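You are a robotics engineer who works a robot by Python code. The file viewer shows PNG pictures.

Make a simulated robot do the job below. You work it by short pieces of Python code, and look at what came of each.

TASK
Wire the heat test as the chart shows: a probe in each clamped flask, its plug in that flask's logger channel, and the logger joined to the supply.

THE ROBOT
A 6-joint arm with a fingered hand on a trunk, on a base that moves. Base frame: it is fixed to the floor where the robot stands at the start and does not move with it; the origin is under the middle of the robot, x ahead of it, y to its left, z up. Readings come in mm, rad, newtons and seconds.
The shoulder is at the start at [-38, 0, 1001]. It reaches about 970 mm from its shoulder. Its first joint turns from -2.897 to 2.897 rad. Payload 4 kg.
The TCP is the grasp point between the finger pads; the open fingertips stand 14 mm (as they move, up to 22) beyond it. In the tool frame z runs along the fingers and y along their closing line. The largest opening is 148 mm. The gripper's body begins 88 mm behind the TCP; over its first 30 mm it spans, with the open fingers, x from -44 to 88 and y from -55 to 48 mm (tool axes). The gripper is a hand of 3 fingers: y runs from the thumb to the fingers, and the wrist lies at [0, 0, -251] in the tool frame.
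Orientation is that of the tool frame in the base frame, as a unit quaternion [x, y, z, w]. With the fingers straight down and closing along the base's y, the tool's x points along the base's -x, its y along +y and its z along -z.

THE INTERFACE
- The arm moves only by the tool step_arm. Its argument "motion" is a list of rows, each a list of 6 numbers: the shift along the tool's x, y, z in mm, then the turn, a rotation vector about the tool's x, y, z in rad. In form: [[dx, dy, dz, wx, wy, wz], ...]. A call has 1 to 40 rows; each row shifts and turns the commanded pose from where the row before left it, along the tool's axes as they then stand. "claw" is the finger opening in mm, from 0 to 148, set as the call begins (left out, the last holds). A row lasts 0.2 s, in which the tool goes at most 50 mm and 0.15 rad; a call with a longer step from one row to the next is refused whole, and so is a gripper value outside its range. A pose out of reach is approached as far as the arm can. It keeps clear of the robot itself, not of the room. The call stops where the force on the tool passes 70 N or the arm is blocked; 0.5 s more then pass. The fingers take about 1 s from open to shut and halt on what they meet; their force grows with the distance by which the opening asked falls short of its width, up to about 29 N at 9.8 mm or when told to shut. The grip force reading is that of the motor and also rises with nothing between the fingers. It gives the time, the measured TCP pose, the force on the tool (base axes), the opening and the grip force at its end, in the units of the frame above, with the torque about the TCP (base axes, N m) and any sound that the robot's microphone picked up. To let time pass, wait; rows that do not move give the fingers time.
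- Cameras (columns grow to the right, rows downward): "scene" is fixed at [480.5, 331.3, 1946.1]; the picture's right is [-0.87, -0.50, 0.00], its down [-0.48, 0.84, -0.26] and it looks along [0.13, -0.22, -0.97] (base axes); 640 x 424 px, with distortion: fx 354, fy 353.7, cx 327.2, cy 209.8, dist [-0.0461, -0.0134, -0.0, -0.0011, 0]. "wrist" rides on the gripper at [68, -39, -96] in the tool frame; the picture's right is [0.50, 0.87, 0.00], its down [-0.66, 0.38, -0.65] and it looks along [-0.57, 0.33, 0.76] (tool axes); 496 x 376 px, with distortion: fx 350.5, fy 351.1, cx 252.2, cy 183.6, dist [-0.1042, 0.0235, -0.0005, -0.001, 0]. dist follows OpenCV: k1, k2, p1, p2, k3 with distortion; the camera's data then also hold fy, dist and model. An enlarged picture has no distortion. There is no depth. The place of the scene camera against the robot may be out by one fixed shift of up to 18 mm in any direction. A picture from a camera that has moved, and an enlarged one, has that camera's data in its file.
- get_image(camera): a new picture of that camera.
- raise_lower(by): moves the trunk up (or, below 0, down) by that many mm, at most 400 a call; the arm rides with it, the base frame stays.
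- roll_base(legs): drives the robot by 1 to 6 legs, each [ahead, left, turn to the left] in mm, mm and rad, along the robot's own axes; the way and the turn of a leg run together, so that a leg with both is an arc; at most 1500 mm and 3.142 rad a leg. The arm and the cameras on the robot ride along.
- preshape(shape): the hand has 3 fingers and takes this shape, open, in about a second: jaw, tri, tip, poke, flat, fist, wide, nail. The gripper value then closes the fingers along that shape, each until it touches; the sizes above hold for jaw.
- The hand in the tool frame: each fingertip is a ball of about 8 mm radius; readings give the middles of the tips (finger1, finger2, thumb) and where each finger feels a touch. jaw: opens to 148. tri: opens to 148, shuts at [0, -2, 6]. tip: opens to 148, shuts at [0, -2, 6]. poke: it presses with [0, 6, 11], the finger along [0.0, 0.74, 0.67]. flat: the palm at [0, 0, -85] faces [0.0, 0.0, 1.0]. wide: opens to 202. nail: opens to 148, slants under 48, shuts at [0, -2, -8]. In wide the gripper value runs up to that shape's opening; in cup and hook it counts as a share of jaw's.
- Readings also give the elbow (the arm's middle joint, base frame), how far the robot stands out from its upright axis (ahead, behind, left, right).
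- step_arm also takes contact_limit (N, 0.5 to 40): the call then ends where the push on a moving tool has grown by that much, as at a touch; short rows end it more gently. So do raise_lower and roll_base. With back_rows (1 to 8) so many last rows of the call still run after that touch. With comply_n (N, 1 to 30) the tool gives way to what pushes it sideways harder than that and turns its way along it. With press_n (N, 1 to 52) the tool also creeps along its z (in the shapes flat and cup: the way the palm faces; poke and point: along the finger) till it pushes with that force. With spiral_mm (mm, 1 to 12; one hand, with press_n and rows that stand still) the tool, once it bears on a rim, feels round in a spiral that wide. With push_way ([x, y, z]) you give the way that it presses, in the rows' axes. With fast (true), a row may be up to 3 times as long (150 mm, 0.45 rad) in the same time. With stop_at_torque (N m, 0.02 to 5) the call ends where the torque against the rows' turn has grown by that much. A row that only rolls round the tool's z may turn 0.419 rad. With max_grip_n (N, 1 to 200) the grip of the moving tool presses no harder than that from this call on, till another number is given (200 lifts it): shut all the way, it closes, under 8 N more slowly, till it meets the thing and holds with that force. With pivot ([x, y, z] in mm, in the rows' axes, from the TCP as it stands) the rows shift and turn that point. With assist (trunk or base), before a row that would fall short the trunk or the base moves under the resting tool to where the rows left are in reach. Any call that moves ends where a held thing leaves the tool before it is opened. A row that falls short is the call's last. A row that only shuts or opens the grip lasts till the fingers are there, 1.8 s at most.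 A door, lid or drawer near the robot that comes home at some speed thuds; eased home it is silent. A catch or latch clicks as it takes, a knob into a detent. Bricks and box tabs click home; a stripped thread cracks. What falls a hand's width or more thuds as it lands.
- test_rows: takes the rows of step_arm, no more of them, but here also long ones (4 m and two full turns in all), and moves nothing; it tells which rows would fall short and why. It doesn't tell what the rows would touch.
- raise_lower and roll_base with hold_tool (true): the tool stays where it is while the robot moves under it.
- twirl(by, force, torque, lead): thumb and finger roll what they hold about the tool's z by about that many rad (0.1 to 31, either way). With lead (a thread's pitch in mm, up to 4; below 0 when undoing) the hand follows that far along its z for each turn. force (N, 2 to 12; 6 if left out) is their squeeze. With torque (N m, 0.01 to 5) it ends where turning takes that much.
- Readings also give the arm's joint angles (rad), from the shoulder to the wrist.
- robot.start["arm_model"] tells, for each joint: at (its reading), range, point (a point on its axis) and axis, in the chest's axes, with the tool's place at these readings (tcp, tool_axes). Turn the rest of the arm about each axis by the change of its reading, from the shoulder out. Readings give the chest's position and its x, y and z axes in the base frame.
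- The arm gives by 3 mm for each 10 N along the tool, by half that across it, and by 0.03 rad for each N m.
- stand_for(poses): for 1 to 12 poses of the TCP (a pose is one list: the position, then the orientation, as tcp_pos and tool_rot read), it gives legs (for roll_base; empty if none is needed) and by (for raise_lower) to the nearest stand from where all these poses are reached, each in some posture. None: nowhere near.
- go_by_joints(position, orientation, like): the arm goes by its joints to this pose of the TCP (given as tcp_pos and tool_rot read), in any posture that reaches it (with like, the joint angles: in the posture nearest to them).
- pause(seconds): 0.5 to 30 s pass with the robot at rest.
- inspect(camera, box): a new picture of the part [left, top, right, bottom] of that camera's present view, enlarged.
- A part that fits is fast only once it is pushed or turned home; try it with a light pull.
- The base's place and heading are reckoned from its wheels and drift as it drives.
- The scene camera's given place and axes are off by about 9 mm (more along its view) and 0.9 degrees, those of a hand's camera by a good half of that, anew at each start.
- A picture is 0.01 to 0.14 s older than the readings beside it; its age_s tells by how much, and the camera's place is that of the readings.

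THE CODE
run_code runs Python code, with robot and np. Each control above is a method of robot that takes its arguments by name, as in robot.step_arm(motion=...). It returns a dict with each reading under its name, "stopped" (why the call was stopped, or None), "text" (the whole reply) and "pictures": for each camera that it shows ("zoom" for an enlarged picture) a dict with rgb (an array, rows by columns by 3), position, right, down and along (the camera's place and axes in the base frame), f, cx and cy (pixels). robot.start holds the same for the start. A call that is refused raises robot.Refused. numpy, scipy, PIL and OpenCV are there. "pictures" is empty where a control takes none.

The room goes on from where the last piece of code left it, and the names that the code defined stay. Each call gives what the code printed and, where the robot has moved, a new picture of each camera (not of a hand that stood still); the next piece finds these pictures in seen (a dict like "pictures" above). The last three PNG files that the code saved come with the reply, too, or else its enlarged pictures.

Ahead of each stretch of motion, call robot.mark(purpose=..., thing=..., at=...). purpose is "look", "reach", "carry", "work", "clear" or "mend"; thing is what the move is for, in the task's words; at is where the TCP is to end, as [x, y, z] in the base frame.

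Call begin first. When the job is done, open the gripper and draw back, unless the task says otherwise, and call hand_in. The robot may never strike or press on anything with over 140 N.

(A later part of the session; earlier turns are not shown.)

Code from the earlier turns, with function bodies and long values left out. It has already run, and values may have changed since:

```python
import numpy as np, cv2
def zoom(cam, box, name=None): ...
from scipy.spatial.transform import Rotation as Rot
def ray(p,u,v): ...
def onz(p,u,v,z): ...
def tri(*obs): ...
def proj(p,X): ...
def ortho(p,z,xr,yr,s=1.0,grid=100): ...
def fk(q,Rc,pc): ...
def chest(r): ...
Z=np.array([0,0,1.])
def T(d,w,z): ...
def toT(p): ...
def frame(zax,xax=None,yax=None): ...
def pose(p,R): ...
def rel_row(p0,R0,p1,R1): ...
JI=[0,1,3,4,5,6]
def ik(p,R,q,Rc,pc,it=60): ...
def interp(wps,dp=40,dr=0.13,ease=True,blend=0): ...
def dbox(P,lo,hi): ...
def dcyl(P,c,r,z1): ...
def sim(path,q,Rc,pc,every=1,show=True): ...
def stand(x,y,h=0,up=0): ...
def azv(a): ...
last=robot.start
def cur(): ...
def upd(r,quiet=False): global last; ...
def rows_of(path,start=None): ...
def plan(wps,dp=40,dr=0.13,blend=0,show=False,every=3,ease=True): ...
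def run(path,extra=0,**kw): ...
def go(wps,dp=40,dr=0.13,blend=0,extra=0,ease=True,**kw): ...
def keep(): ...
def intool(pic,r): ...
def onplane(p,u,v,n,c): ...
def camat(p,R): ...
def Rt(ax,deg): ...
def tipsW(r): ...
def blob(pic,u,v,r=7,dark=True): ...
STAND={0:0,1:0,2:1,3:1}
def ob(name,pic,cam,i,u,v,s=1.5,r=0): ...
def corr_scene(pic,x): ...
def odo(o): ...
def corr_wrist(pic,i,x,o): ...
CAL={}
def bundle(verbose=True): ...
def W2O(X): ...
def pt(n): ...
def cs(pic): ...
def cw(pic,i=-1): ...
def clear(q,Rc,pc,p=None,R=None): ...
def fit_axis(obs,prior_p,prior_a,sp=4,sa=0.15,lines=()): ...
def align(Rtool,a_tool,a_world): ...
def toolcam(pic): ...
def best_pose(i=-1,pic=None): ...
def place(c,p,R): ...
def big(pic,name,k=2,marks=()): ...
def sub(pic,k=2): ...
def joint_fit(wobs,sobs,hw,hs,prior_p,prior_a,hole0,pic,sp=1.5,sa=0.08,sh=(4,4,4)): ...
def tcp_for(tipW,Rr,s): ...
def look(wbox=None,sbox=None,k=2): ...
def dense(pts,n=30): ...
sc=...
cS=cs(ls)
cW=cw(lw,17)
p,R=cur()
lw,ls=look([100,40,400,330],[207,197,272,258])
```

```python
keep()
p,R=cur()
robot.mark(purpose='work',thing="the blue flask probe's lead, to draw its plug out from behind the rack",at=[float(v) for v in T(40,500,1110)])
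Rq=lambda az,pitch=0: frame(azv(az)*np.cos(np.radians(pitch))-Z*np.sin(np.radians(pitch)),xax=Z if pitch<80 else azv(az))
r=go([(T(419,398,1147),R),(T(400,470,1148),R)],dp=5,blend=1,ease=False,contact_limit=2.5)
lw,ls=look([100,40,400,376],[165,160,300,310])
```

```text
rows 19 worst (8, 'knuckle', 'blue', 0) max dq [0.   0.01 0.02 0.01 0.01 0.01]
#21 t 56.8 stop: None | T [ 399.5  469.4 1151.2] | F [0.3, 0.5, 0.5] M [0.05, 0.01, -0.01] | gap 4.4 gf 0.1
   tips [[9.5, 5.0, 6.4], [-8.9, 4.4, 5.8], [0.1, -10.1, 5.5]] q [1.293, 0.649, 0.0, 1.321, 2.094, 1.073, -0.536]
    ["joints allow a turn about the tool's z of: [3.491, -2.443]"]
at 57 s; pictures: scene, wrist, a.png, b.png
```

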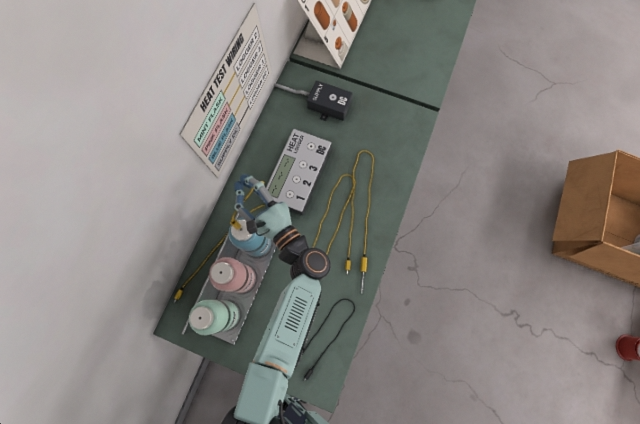

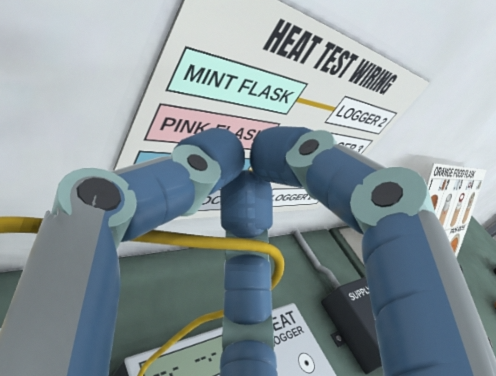

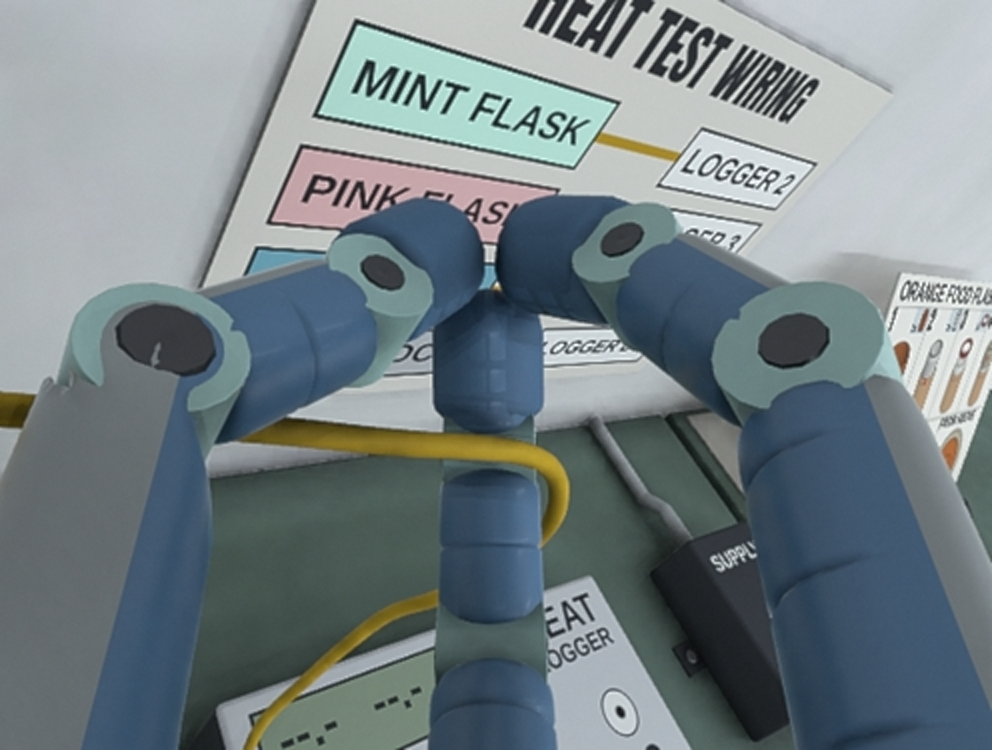

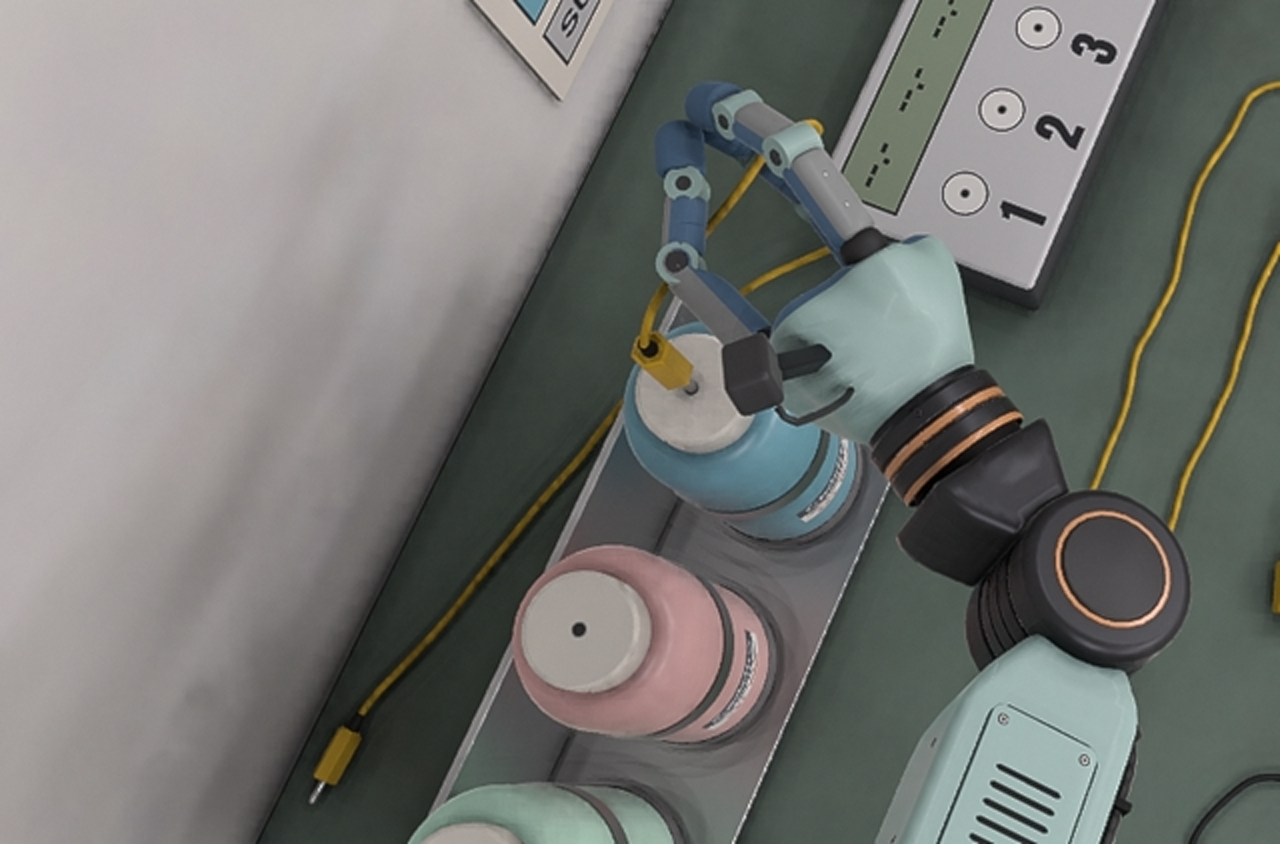

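```python
keep()
path=plan([(T(370,545,1150),Rq(48)),(T(230,540,1140),Rq(62))],dp=12,dr=0.05,blend=3,show=True,every=5)
r=run(path)
lw,ls=look(None,[165,160,330,310])
```

```text
0 [ 397.  475. 1151.] [ 1.29  0.65  1.31  2.1   1.05 -0.53] (36, 'knuckle', 'blue')  
5 [ 374.  525. 1150.] [ 1.28  0.67  1.26  2.2   0.83 -0.58] (71, 'knuckle', 'blue')  
10 [ 331.  544. 1147.] [ 1.31  0.65  1.3   2.3   0.74 -0.66] (98, 'knuckle', 'blue')  
15 [ 274.  542. 1143.] [ 1.36  0.61  1.41  2.39  0.75 -0.75] (126, 'knuckle', 'blue')  
20 [ 230.  540. 1140.] [ 1.41  0.59  1.48  2.45  0.75 -0.81] (155, 'knuckle', 'blue')  
rows 21 worst (36, 'knuckle', 'blue', 0) max dq [0.01 0.01 0.02 0.02 0.05 0.02]
#22 t 61.4 stop: None | T [ 227.8  540.2 1139.8] | F [0.6, -0.4, -1.1] M [0.0, 0.0, 0.0] | gap 4.3 gf 0.0
   tips [[9.5, 5.0, 6.4], [-8.9, 4.9, 6.4], [0.1, -10.1, 5.5]] q [1.412, 0.592, 0.0, 1.477, 2.443, 0.766, -0.801]
    ["joints allow a turn about the tool's z of: [3.84, -2.094]"]
Traceback (most recent call last):
  File "code46", line 5, in <module>
    lw,ls=look(None,[165,160,330,310])
    ^^^^^
ValueError: not enough values to unpack (expected 2, got 1)
at 62 s; pictures: scene, wrist, b.png
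```

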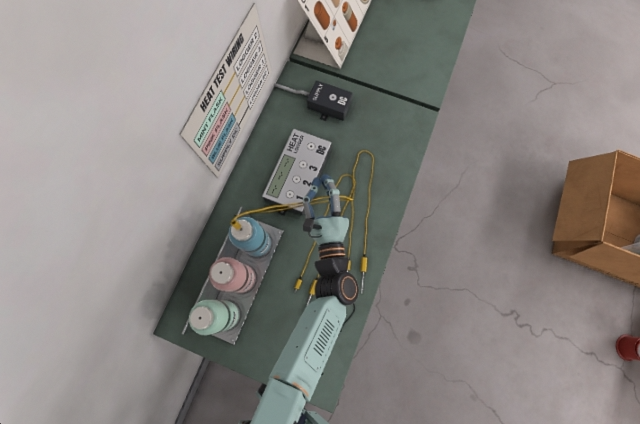

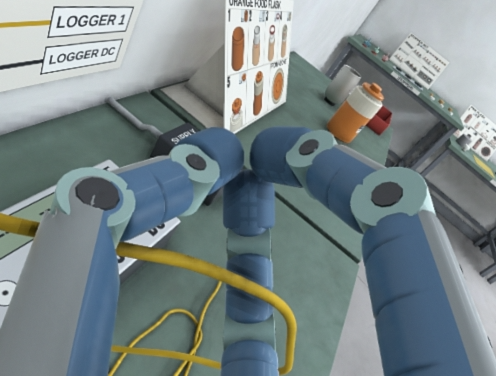

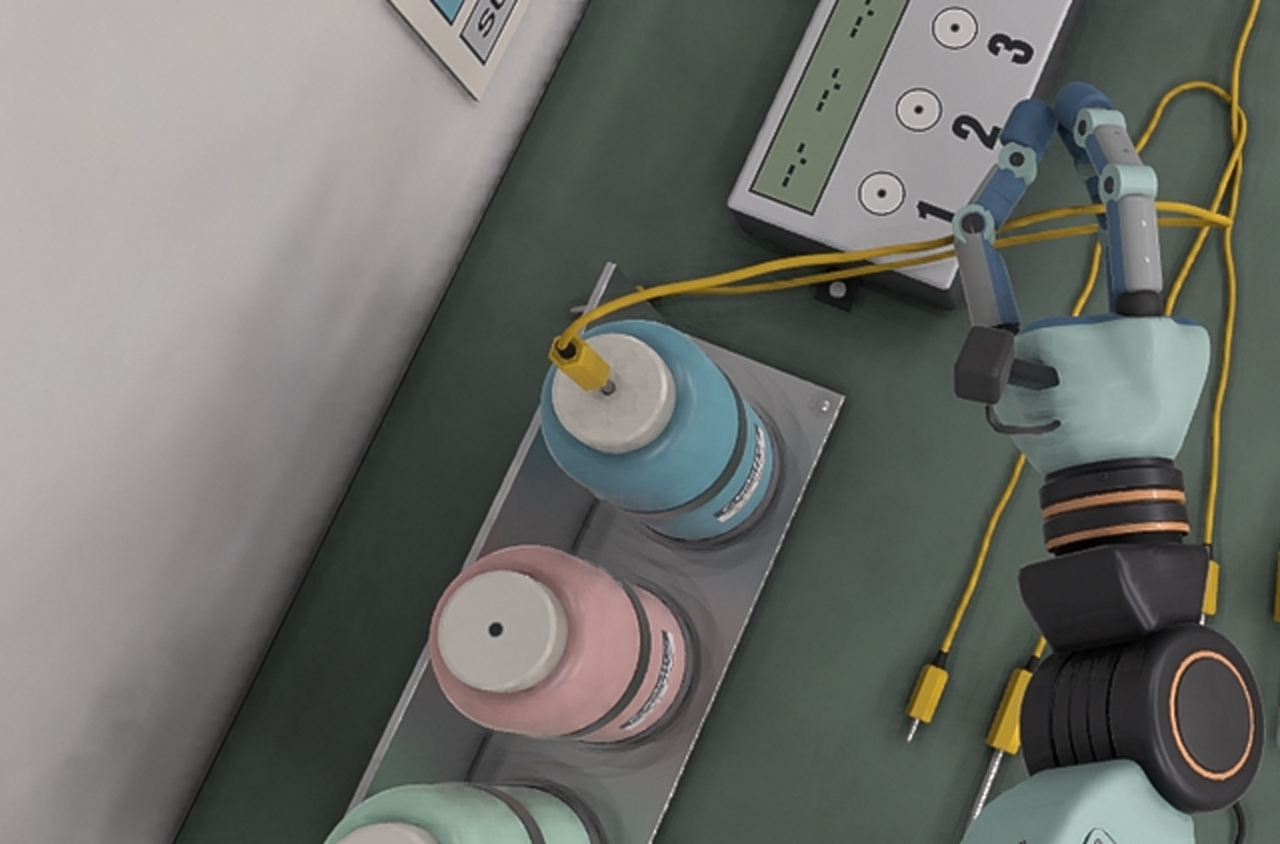

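```python
keep()
path=plan([(T(170,525,1105),Rq(70)),(T(110,500,1060),Rq(78))],dp=12,dr=0.05,blend=3,show=True,every=5)
r=run(path)
ls,=look(None,[225,170,380,290])
```

```text
0 [ 223.  539. 1137.] [ 1.42  0.59  1.5   2.46  0.77 -0.82] (159, 'knuckle', 'blue')  
5 [ 177.  526. 1109.] [ 1.44  0.57  1.63  2.62  0.81 -0.98] (179, 'knuckle', 'blue')  
10 [ 134.  510. 1078.] [ 1.47  0.56  1.75  2.75  0.87 -1.11] (194, 'knuckle', 'blue')  
14 [ 110.  500. 1060.] [ 1.48  0.57  1.81  2.82  0.91 -1.16] (199, 'knuckle', 'table')  
rows 15 worst (159, 'knuckle', 'blue', 0) max dq [0.01 0.01 0.03 0.03 0.02 0.03]
#23 t 65.2 stop: None | T [ 113.   501.7 1058.4] | F [1.3, 0.7, 0.6] M [-0.02, -0.02, -0.04] | gap 4.3 gf 0.2
   tips [[9.5, 5.0, 6.4], [-7.9, 5.9, 6.9], [0.1, -10.1, 5.5]] q [1.475, 0.572, 0.0, 1.812, 2.836, 0.904, -1.18]
    ["joints allow a turn about the tool's z of: [4.189, -1.745]"]
at 65 s; pictures: scene, wrist, b.png
```

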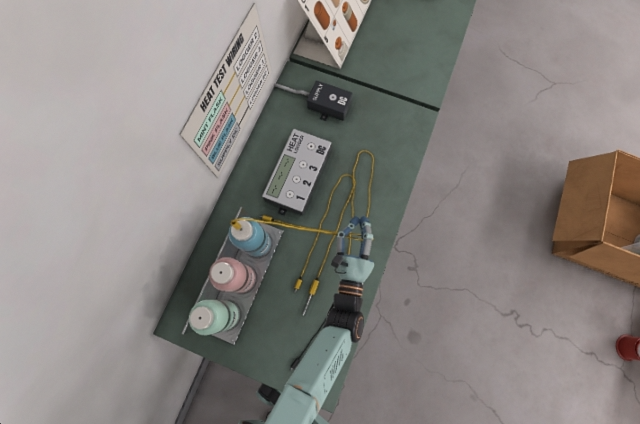

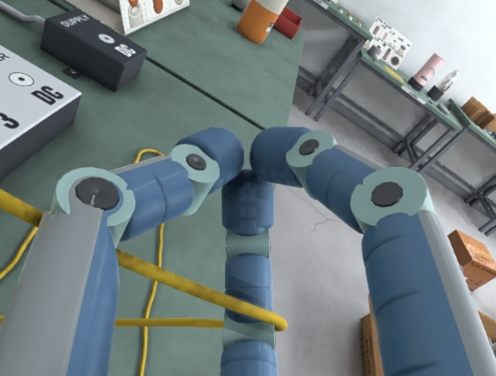

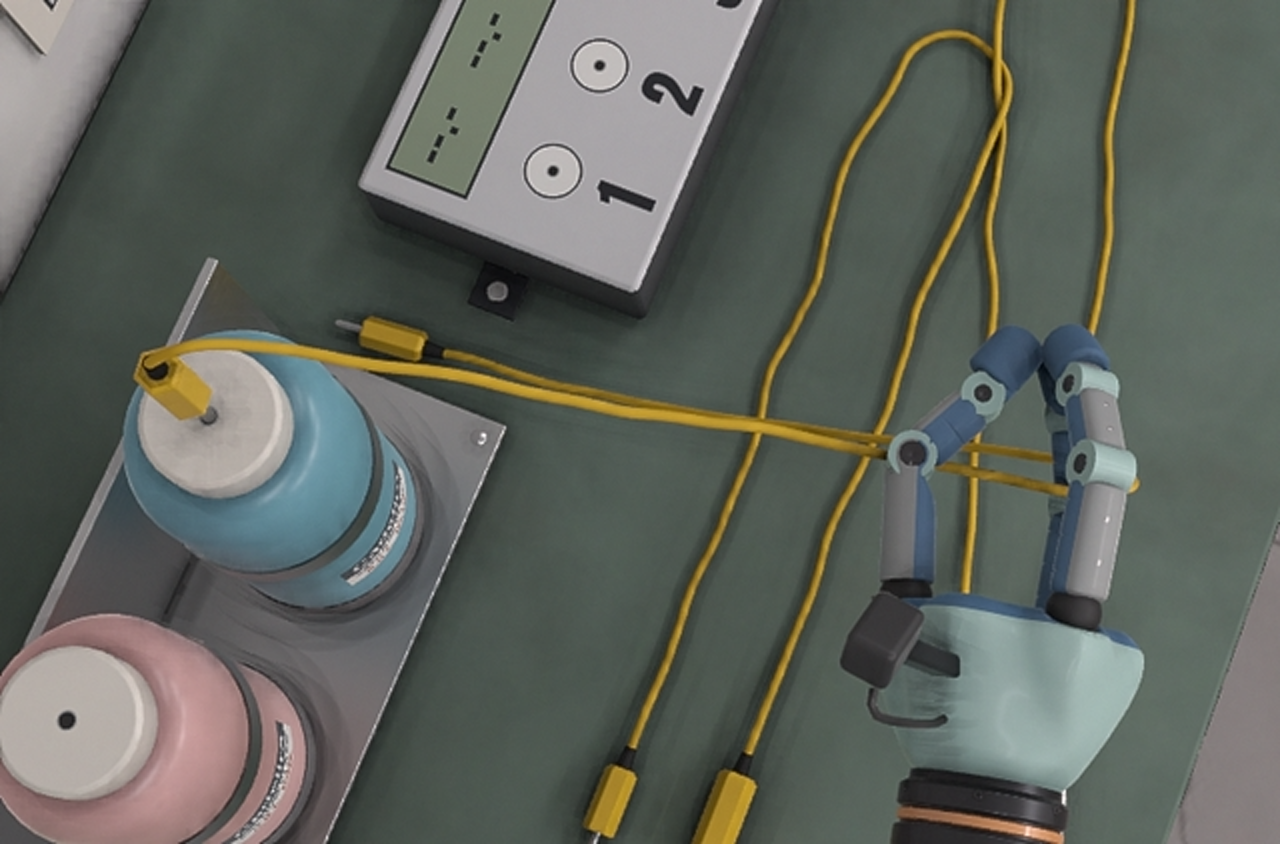

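```python
keep()
c=cs(ls);print(toT(onz(c,336,323,807)),toT(onz(c,425,347,807)))
path=plan([(T(62,498,1030),Rq(70,12))],dp=10,dr=0.05,show=True,every=3)
r=run(path)
ls,=look(None,[250,185,340,265])
zx=zoom('scene',[330,160,380,215]);big(zx,'c.png')
```

```text
[431.48 463.13 807.  ] [387.92 467.5  807.  ]
0 [ 109.  501. 1056.] [ 1.49  0.58  1.81  2.8   0.89 -1.16] (196, 'knuckle', 'table')  
3 [  85.  500. 1043.] [ 1.57  0.59  1.77  2.55  0.85 -0.99] (187, 'knuckle', 'table')  
6 [  64.  498. 1031.] [ 1.63  0.61  1.73  2.32  0.82 -0.83] (180, 'knuckle', 'table')  
7 [  62.  498. 1030.] [ 1.64  0.61  1.72  2.3   0.82 -0.82] (179, 'knuckle', 'table')  
rows 8 worst (179, 'knuckle', 'table', 7) max dq [0.03 0.01 0.02 0.09 0.02 0.06]
#24 t 67.3 stop: None | T [  61.6  495.5 1032.6] | F [1.3, 0.8, 0.3] M [0.0, -0.04, -0.01] | gap 3.9 gf 0.1
   tips [[9.5, 5.0, 6.4], [-9.0, 4.6, 5.9], [0.1, -10.1, 5.5]] q [1.642, 0.599, 0.0, 1.73, 2.292, 0.822, -0.815]
    ["joints allow a turn about the tool's z of: [3.84, -2.094]"]
7.66 times; it has an f, cx and cy of its own (422, 640, 3) 2710.7 106.6 382.2
at 67 s; pictures: scene, wrist, b.png, c.png
```

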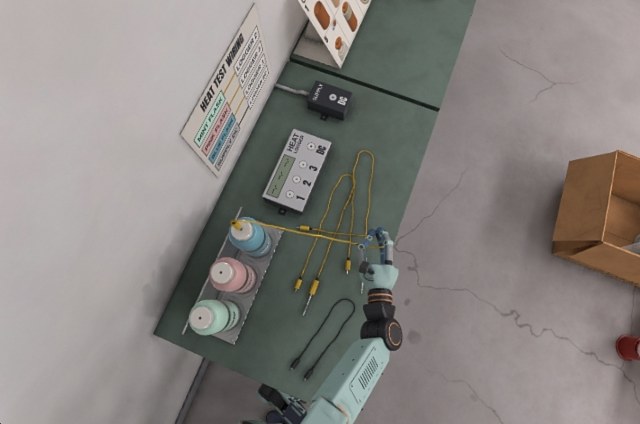

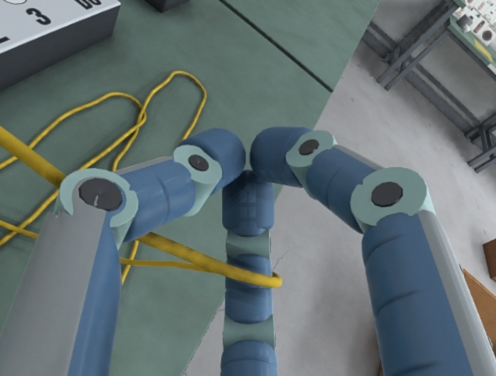

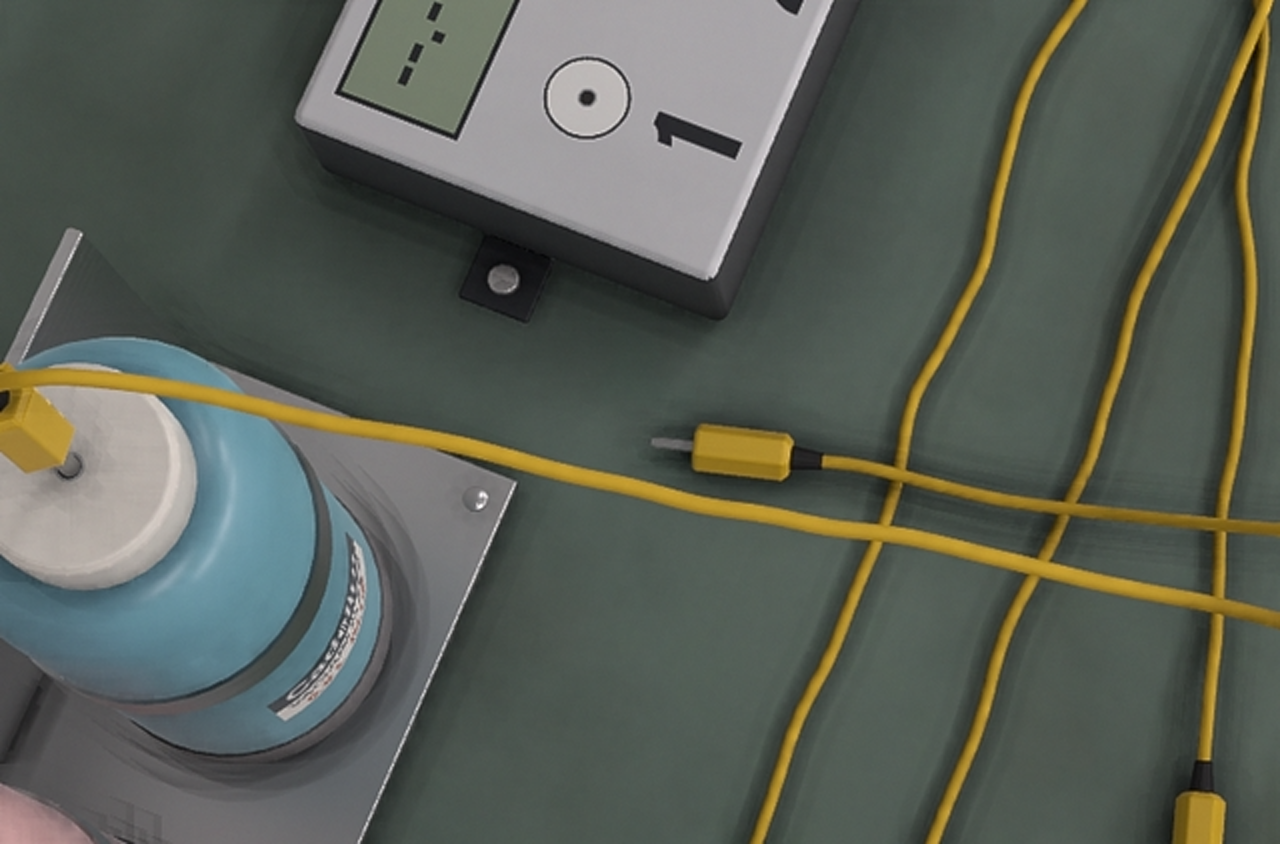

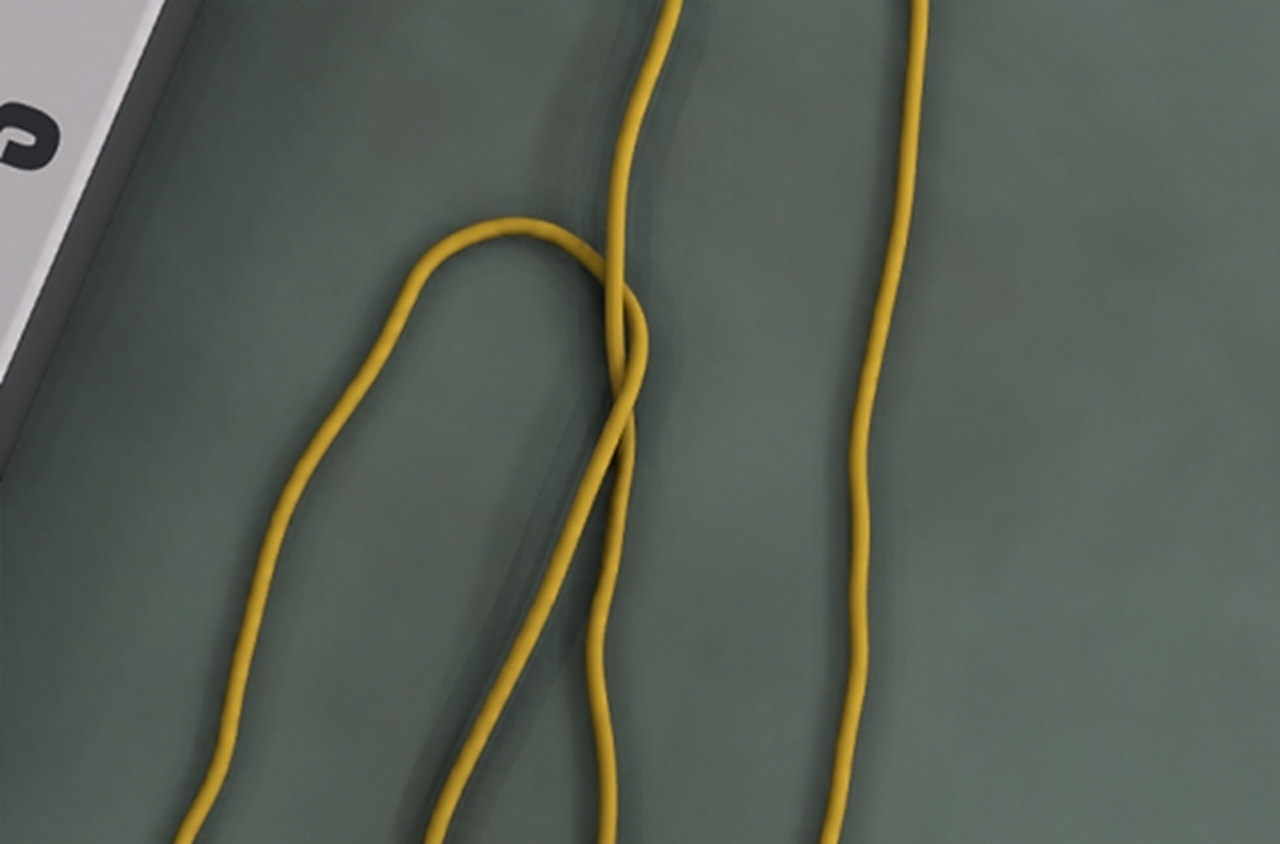

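```python
keep()
c=cs(ls);print(toT(onz(c,651,442,807)),toT(onz(c,794,457,807)))
pR=T(130,425,985);RR=Rq(55,62)
path=plan([(T(100,455,965),Rq(62,45)),(pR,RR)],dp=18,dr=0.09,blend=2,show=True,every=3)
q=np.array(last['joint angles']);q,e=ik(pR,RR,q,*chest(last))
for x,y in np.r_[np.linspace((383,849),(113,809),4),np.linspace((113,809),(161,335),6)[1:]]:
    Rc,pc=stand(x,y);q,e=ik(pR,RR,q,Rc,pc);print(round(x),round(y),q[JI],round(e,4))
robot.mark(purpose='clear',thing="the blue flask probe's lead",at=[float(v) for v in pR])
r=run(path,claw=60)
ls,=look(None,[225,170,390,300])
```

```text
[303.79 472.69 807.  ] [260.79 484.17 807.  ]
0 [  64.  493. 1028.] [ 1.64  0.59  1.73  2.24  0.79 -0.78] (179, 'knuckle', 'table')  
3 [  80.  476. 1000.] [ 1.63  0.56  1.68  1.84  0.65 -0.46] (164, 'knuckle', 'table')  
6 [ 96. 459. 977.] [ 1.59  0.55  1.6   1.33  0.62 -0.01] (149, 'knuckle', 'table')  
9 [116. 439. 976.] [1.55 0.56 1.46 0.85 0.75 0.42] (157, 'knuckle', 'table')  
12 [130. 425. 985.] [1.52 0.56 1.35 0.64 0.91 0.59] (171, 'knuckle', 'table')  
rows 13 worst (149, 'knuckle', 'table', 6) max dq [0.02 0.01 0.06 0.18 0.08 0.16]
383 849 [1.51 0.55 1.37 0.64 0.9  0.58] 0.0
293 836 [1.36 0.54 1.34 0.57 0.85 0.77] 0.0
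203 822 [1.2  0.57 1.24 0.46 0.84 1.  ] 0.0
113 809 [1.06 0.65 1.05 0.34 0.88 1.22] 0.0
123 714 [0.98 0.39 1.48 0.34 0.7  1.24] 0.0
132 619 [0.88 0.18 1.79 0.3  0.58 1.34] 0.0
142 525 [ 0.73 -0.01  2.02  0.15  0.5   1.58] 0.0
151 430 [ 0.52 -0.18  2.2  -0.12  0.49  1.99] 0.0
161 335 [ 0.21 -0.3   2.3  -0.44  0.59  2.52] 0.0
#25 t 70.2 stop: None | T [128.6 426.3 984. ] | F [-0.4, 0.2, -0.8] M [0.05, 0.01, -0.01] | gap 59.2 gf 0.0
   tips [[31.8, 18.3, 6.3], [-32.3, 18.9, 6.4], [0.1, -37.7, 5.8]] q [1.52, 0.567, 0.0, 1.349, 0.644, 0.902, 0.581]
    ["joints allow a turn about the tool's z of: [2.443, -3.491]"]
at 70 s; pictures: scene, wrist, b.png
```

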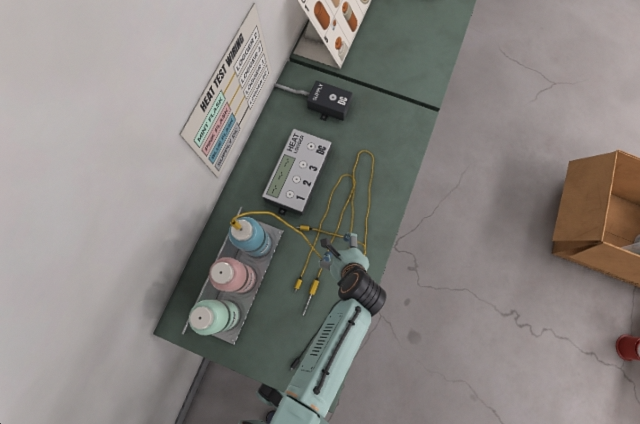

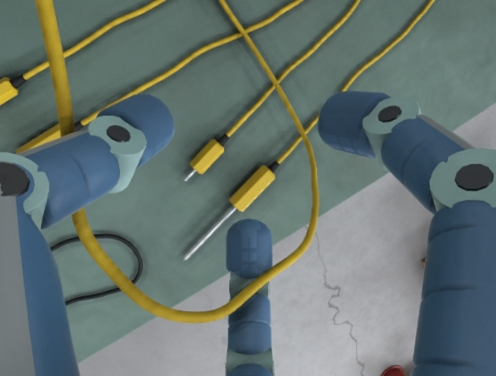

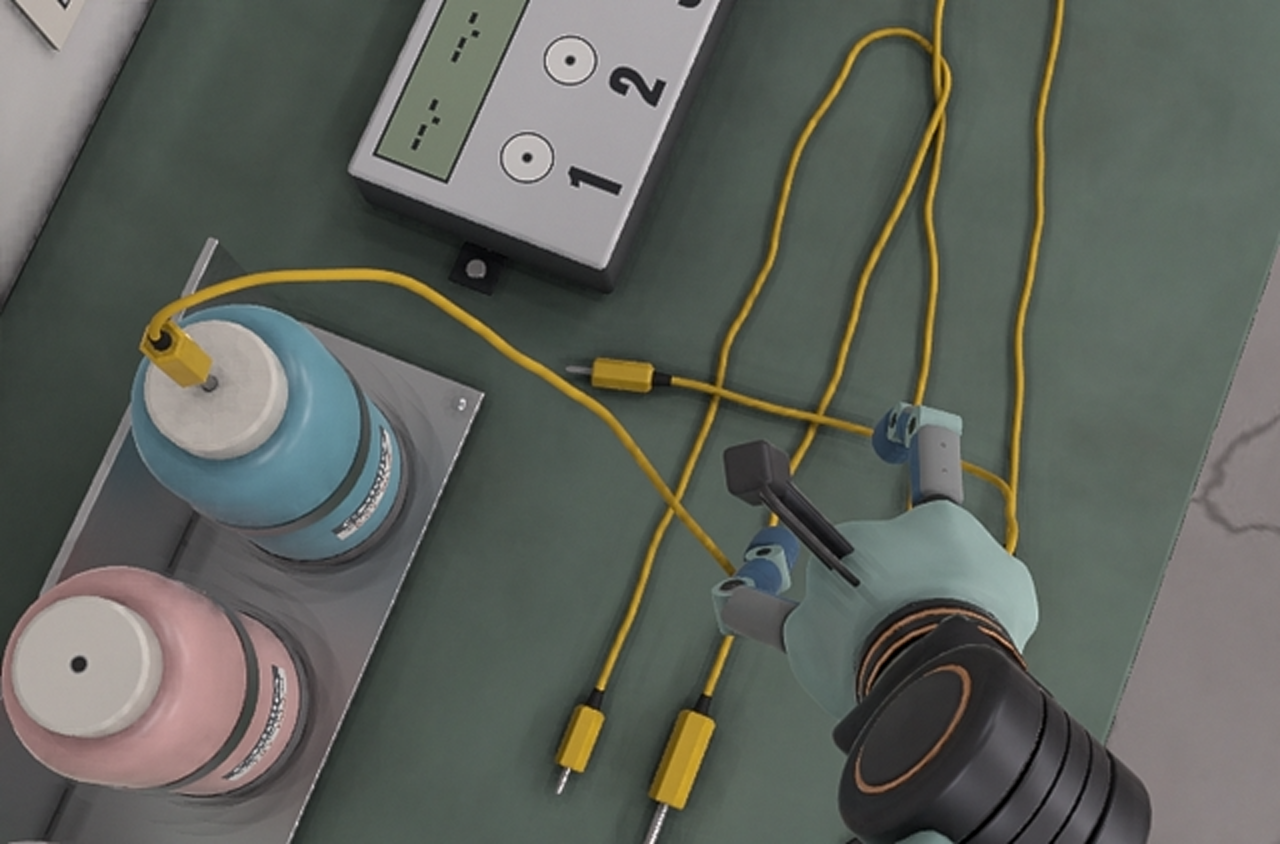

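```python
keep()
pR=T(120,365,1000);RR=frame(-Z,xax=azv(35))
robot.mark(purpose='clear',thing="the blue flask probe's lead",at=[float(v) for v in pR])
r=go([(pR,RR)],dp=15,dr=0.1,claw=90)
ls,=look(None,[225,170,390,300])
```

```text
rows 9 worst (156, 'cam', 'blue', 8) max dq [0.02 0.01 0.04 0.07 0.07 0.02]
#26 t 72.5 stop: None | T [ 119.5  365.6 1000.5] | F [-0.1, -0.9, 0.2] M [0.02, -0.02, 0.02] | gap 88.9 gf 0.1
   tips [[46.1, 26.6, 6.0], [-45.3, 26.0, 5.7], [0.3, -53.1, 5.6]] q [1.433, 0.651, 0.0, 1.04, 0.195, 1.429, 0.578]
    ["joints allow a turn about the tool's z of: [2.443, -3.491]"]
at 73 s; pictures: scene, wrist, b.png
```

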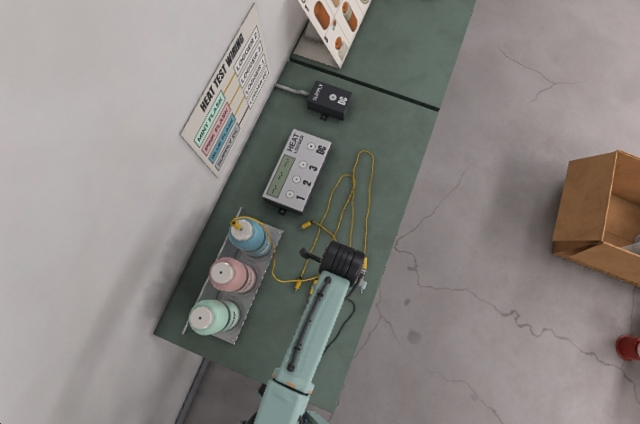

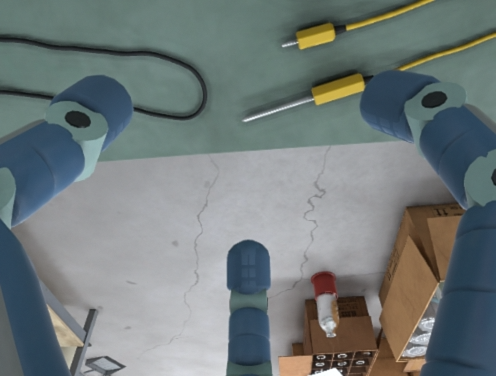

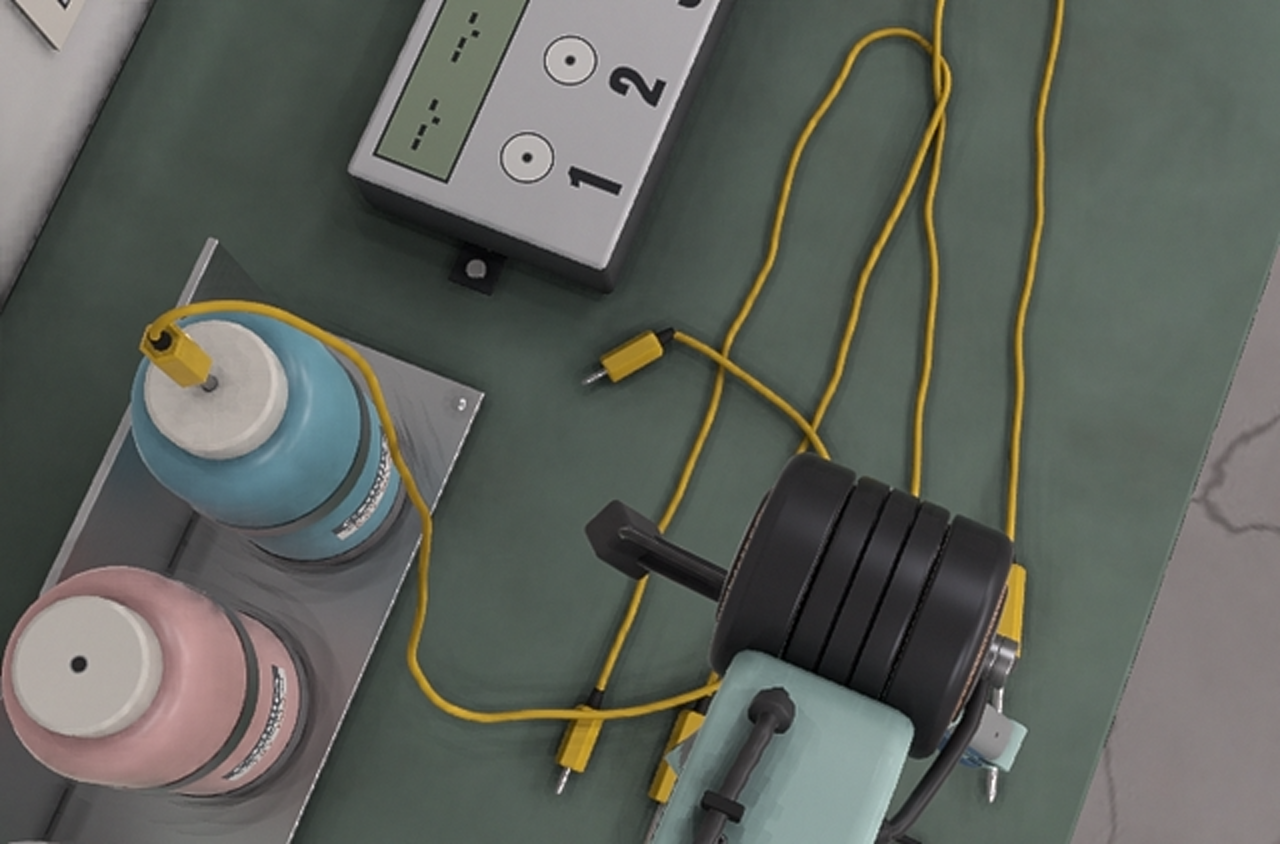

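```python
P=keep();W26=P['wrist']
z26=zoom('wrist',[230,10,400,135])
q=np.array(last['joint angles']);pR,RR=cur()
for x,y in np.r_[np.linspace((383,849),(125,790),4),np.linspace((125,790),(161,335),6)[1:]]:
    Rc,pc=stand(x,y);q,e=ik(pR,RR,q,Rc,pc);print(round(x),round(y),q[JI],round(e,4))
big(z26,'a.png')
robot.mark(purpose='reach',thing="the blue flask probe's plug",at=[float(v) for v in T(268,490,820)])
x,y,h=last['robot x, y, heading'];Rz=Rot.from_euler('z',-h).as_matrix()[:2,:2]
l1=Rz@np.array([125-x,790-y]);l2=Rz@np.array([161-125,335-790])
r=upd(robot.roll_base(legs=[[float(l1[0]),float(l1[1]),0],[float(l2[0]),float(l2[1]),0]],hold_tool=True))
print(r['robot x, y, heading'],r['chest position'])
```

```text
2.80 times; it has an f, cx and cy of its own (375, 496, 3) 980.5 63.2 508.8
383 849 [1.43 0.64 1.06 0.2  1.42 0.57] 0.0
297 829 [1.29 0.63 1.02 0.19 1.43 0.73] 0.0
211 810 [1.14 0.68 0.89 0.18 1.49 0.88] 0.0
125 790 [1.01 0.81 0.6  0.17 1.62 1.04] 0.0
132 699 [0.93 0.48 1.18 0.16 1.36 1.08] 0.0
139 608 [0.83 0.26 1.51 0.15 1.24 1.16] 0.0
147 517 [0.69 0.08 1.75 0.14 1.16 1.29] 0.0
154 426 [ 0.51 -0.07  1.92  0.11  1.12  1.49] 0.0
161 335 [ 0.26 -0.18  2.03  0.06  1.1   1.75] 0.0
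#27 t 75.7 stop: stopped in leg 1: the robot was blocked (the scanner: something stands in the base's way); the commanded pose is now the measured one | T [122.4 366.3 998.6] | F [0.5, -0.4, 1.2] M [0.0, 0.04, -0.03] | gap 88.9 gf 0.0
   tips [[46.1, 26.6, 6.0], [-45.3, 26.0, 5.7], [0.3, -53.1, 5.6]] q [1.428, 0.649, 0.0, 1.04, 0.195, 1.429, 0.583]
    ['stops so far: 1', "stopped in leg 1: the robot was blocked (the scanner: something stands in the base's way); the commanded pose is now the measured one"]
[379.2, 851.1, 0.004] [313.5, 849.9, 1007.8]
at 76 s; pictures: scene, wrist, a.png
```

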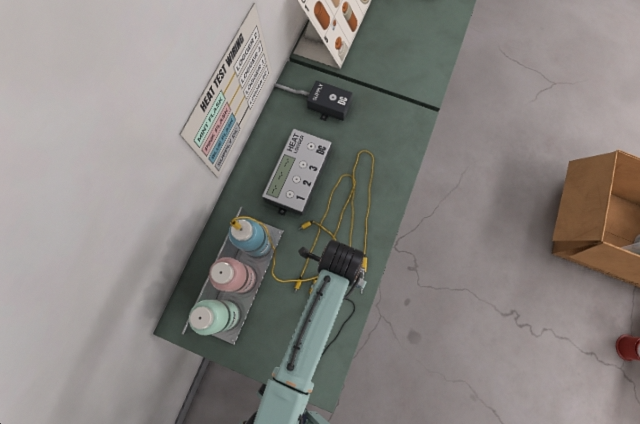

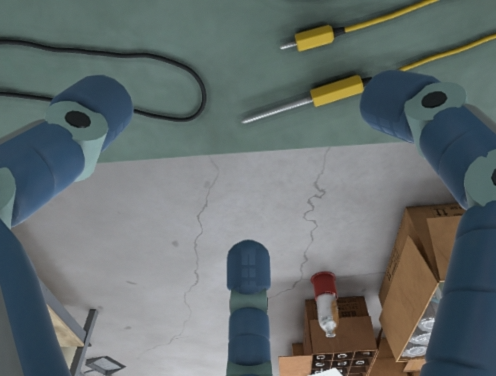

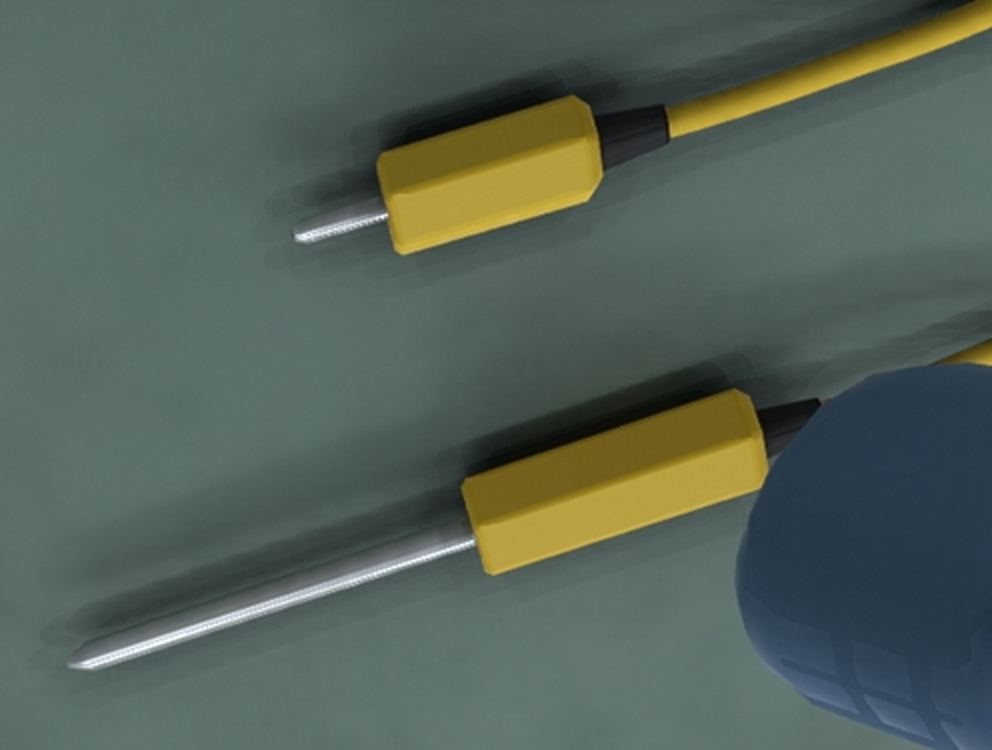

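```python
keep()
robot.mark(purpose='reach',thing="the blue flask probe's plug",at=[float(v) for v in T(268,490,820)])
r=upd(robot.roll_base(legs=[[-300,0,0],[45,-510,0]]))
print(r['robot x, y, heading'],r['chest position'])
```

```text
#28 t 83.5 stop: stopped in leg 2: the robot was blocked (the scanner: something stands in the base's way); the commanded pose is now the measured one | T [-190.   476.4  998.9] | F [0.9, -0.4, 0.8] M [0.02, -0.02, -0.01] | gap 88.9 gf 0.0
   tips [[46.1, 26.6, 6.0], [-45.3, 26.0, 5.7], [0.3, -53.1, 5.6]] q [1.428, 0.649, 0.0, 1.04, 0.195, 1.429, 0.583]
    ['stops so far: 2', "stopped in leg 2: the robot was blocked (the scanner: something stands in the base's way); the commanded pose is now the measured one"]
[93.0, 695.5, 0.001] [22.5, 698.7, 1007.1]
at 83 s; pictures: scene, wrist
```

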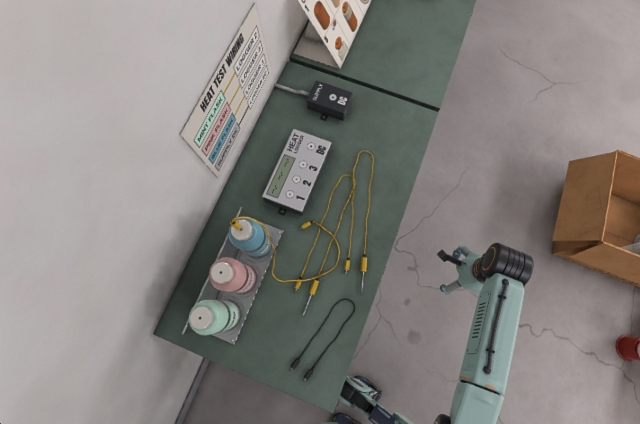

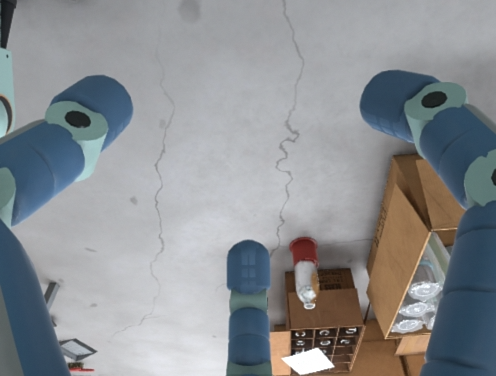

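```python
keep()
robot.mark(purpose='reach',thing="the blue flask probe's plug",at=[float(v) for v in T(268,490,820)])
r=upd(robot.roll_base(legs=[[-45,-50,0],[58,-320,0]]))
print(r['robot x, y, heading'],r['chest position'])
```

```text
#29 t 87.6 stop: None | T [-230.1  842.6 1000.2] | F [0.0, 0.0, 0.2] M [-0.04, -0.02, -0.01] | gap 88.9 gf 0.2
   tips [[46.1, 26.6, 6.0], [-45.3, 26.0, 5.7], [0.3, -53.1, 5.6]] q [1.428, 0.649, 0.0, 1.04, 0.195, 1.429, 0.583]
    ['stops so far: 2']
[106.3, 329.8, 0.001] [38.4, 329.1, 1006.5]
at 88 s; pictures: scene, wrist
```

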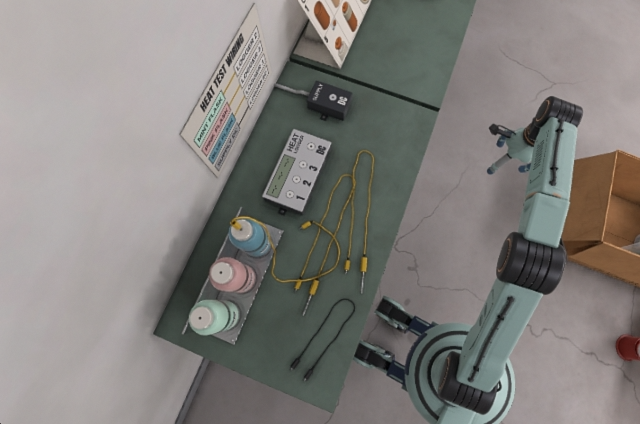

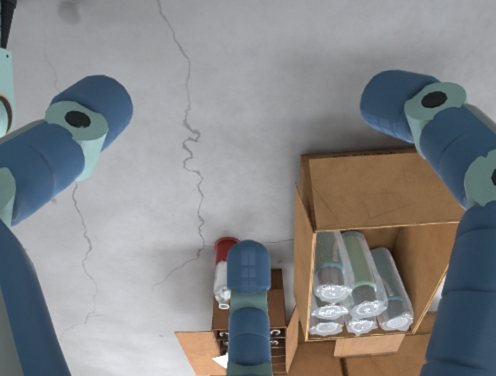

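```python
keep();STAND[29]=2
zt29=sub(zoom('scene',[475,115,550,185]));big(zoom('scene',[475,115,550,185]),'a.png')
zp=zoom('scene',[285,200,335,245]);big(zp,'b.png');zp=sub(zp)
print(proj(corr_scene(zt29,CAL['xs']),tipsW(last)))
```

```text
5.83 times; it has an f, cx and cy of its own (422, 640, 3) 2062.6 -783.1 568.5
5.83 times; it has an f, cx and cy of its own (422, 640, 3) 2062.6 -783.1 568.5
9.36 times; it has an f, cx and cy of its own (422, 640, 3) 3312.6 481.3 92.0
[[619.67 435.6 ]
 [868.67 728.46]
 [492.95 746.67]]
at 88 s; pictures: a.png, b.png
```

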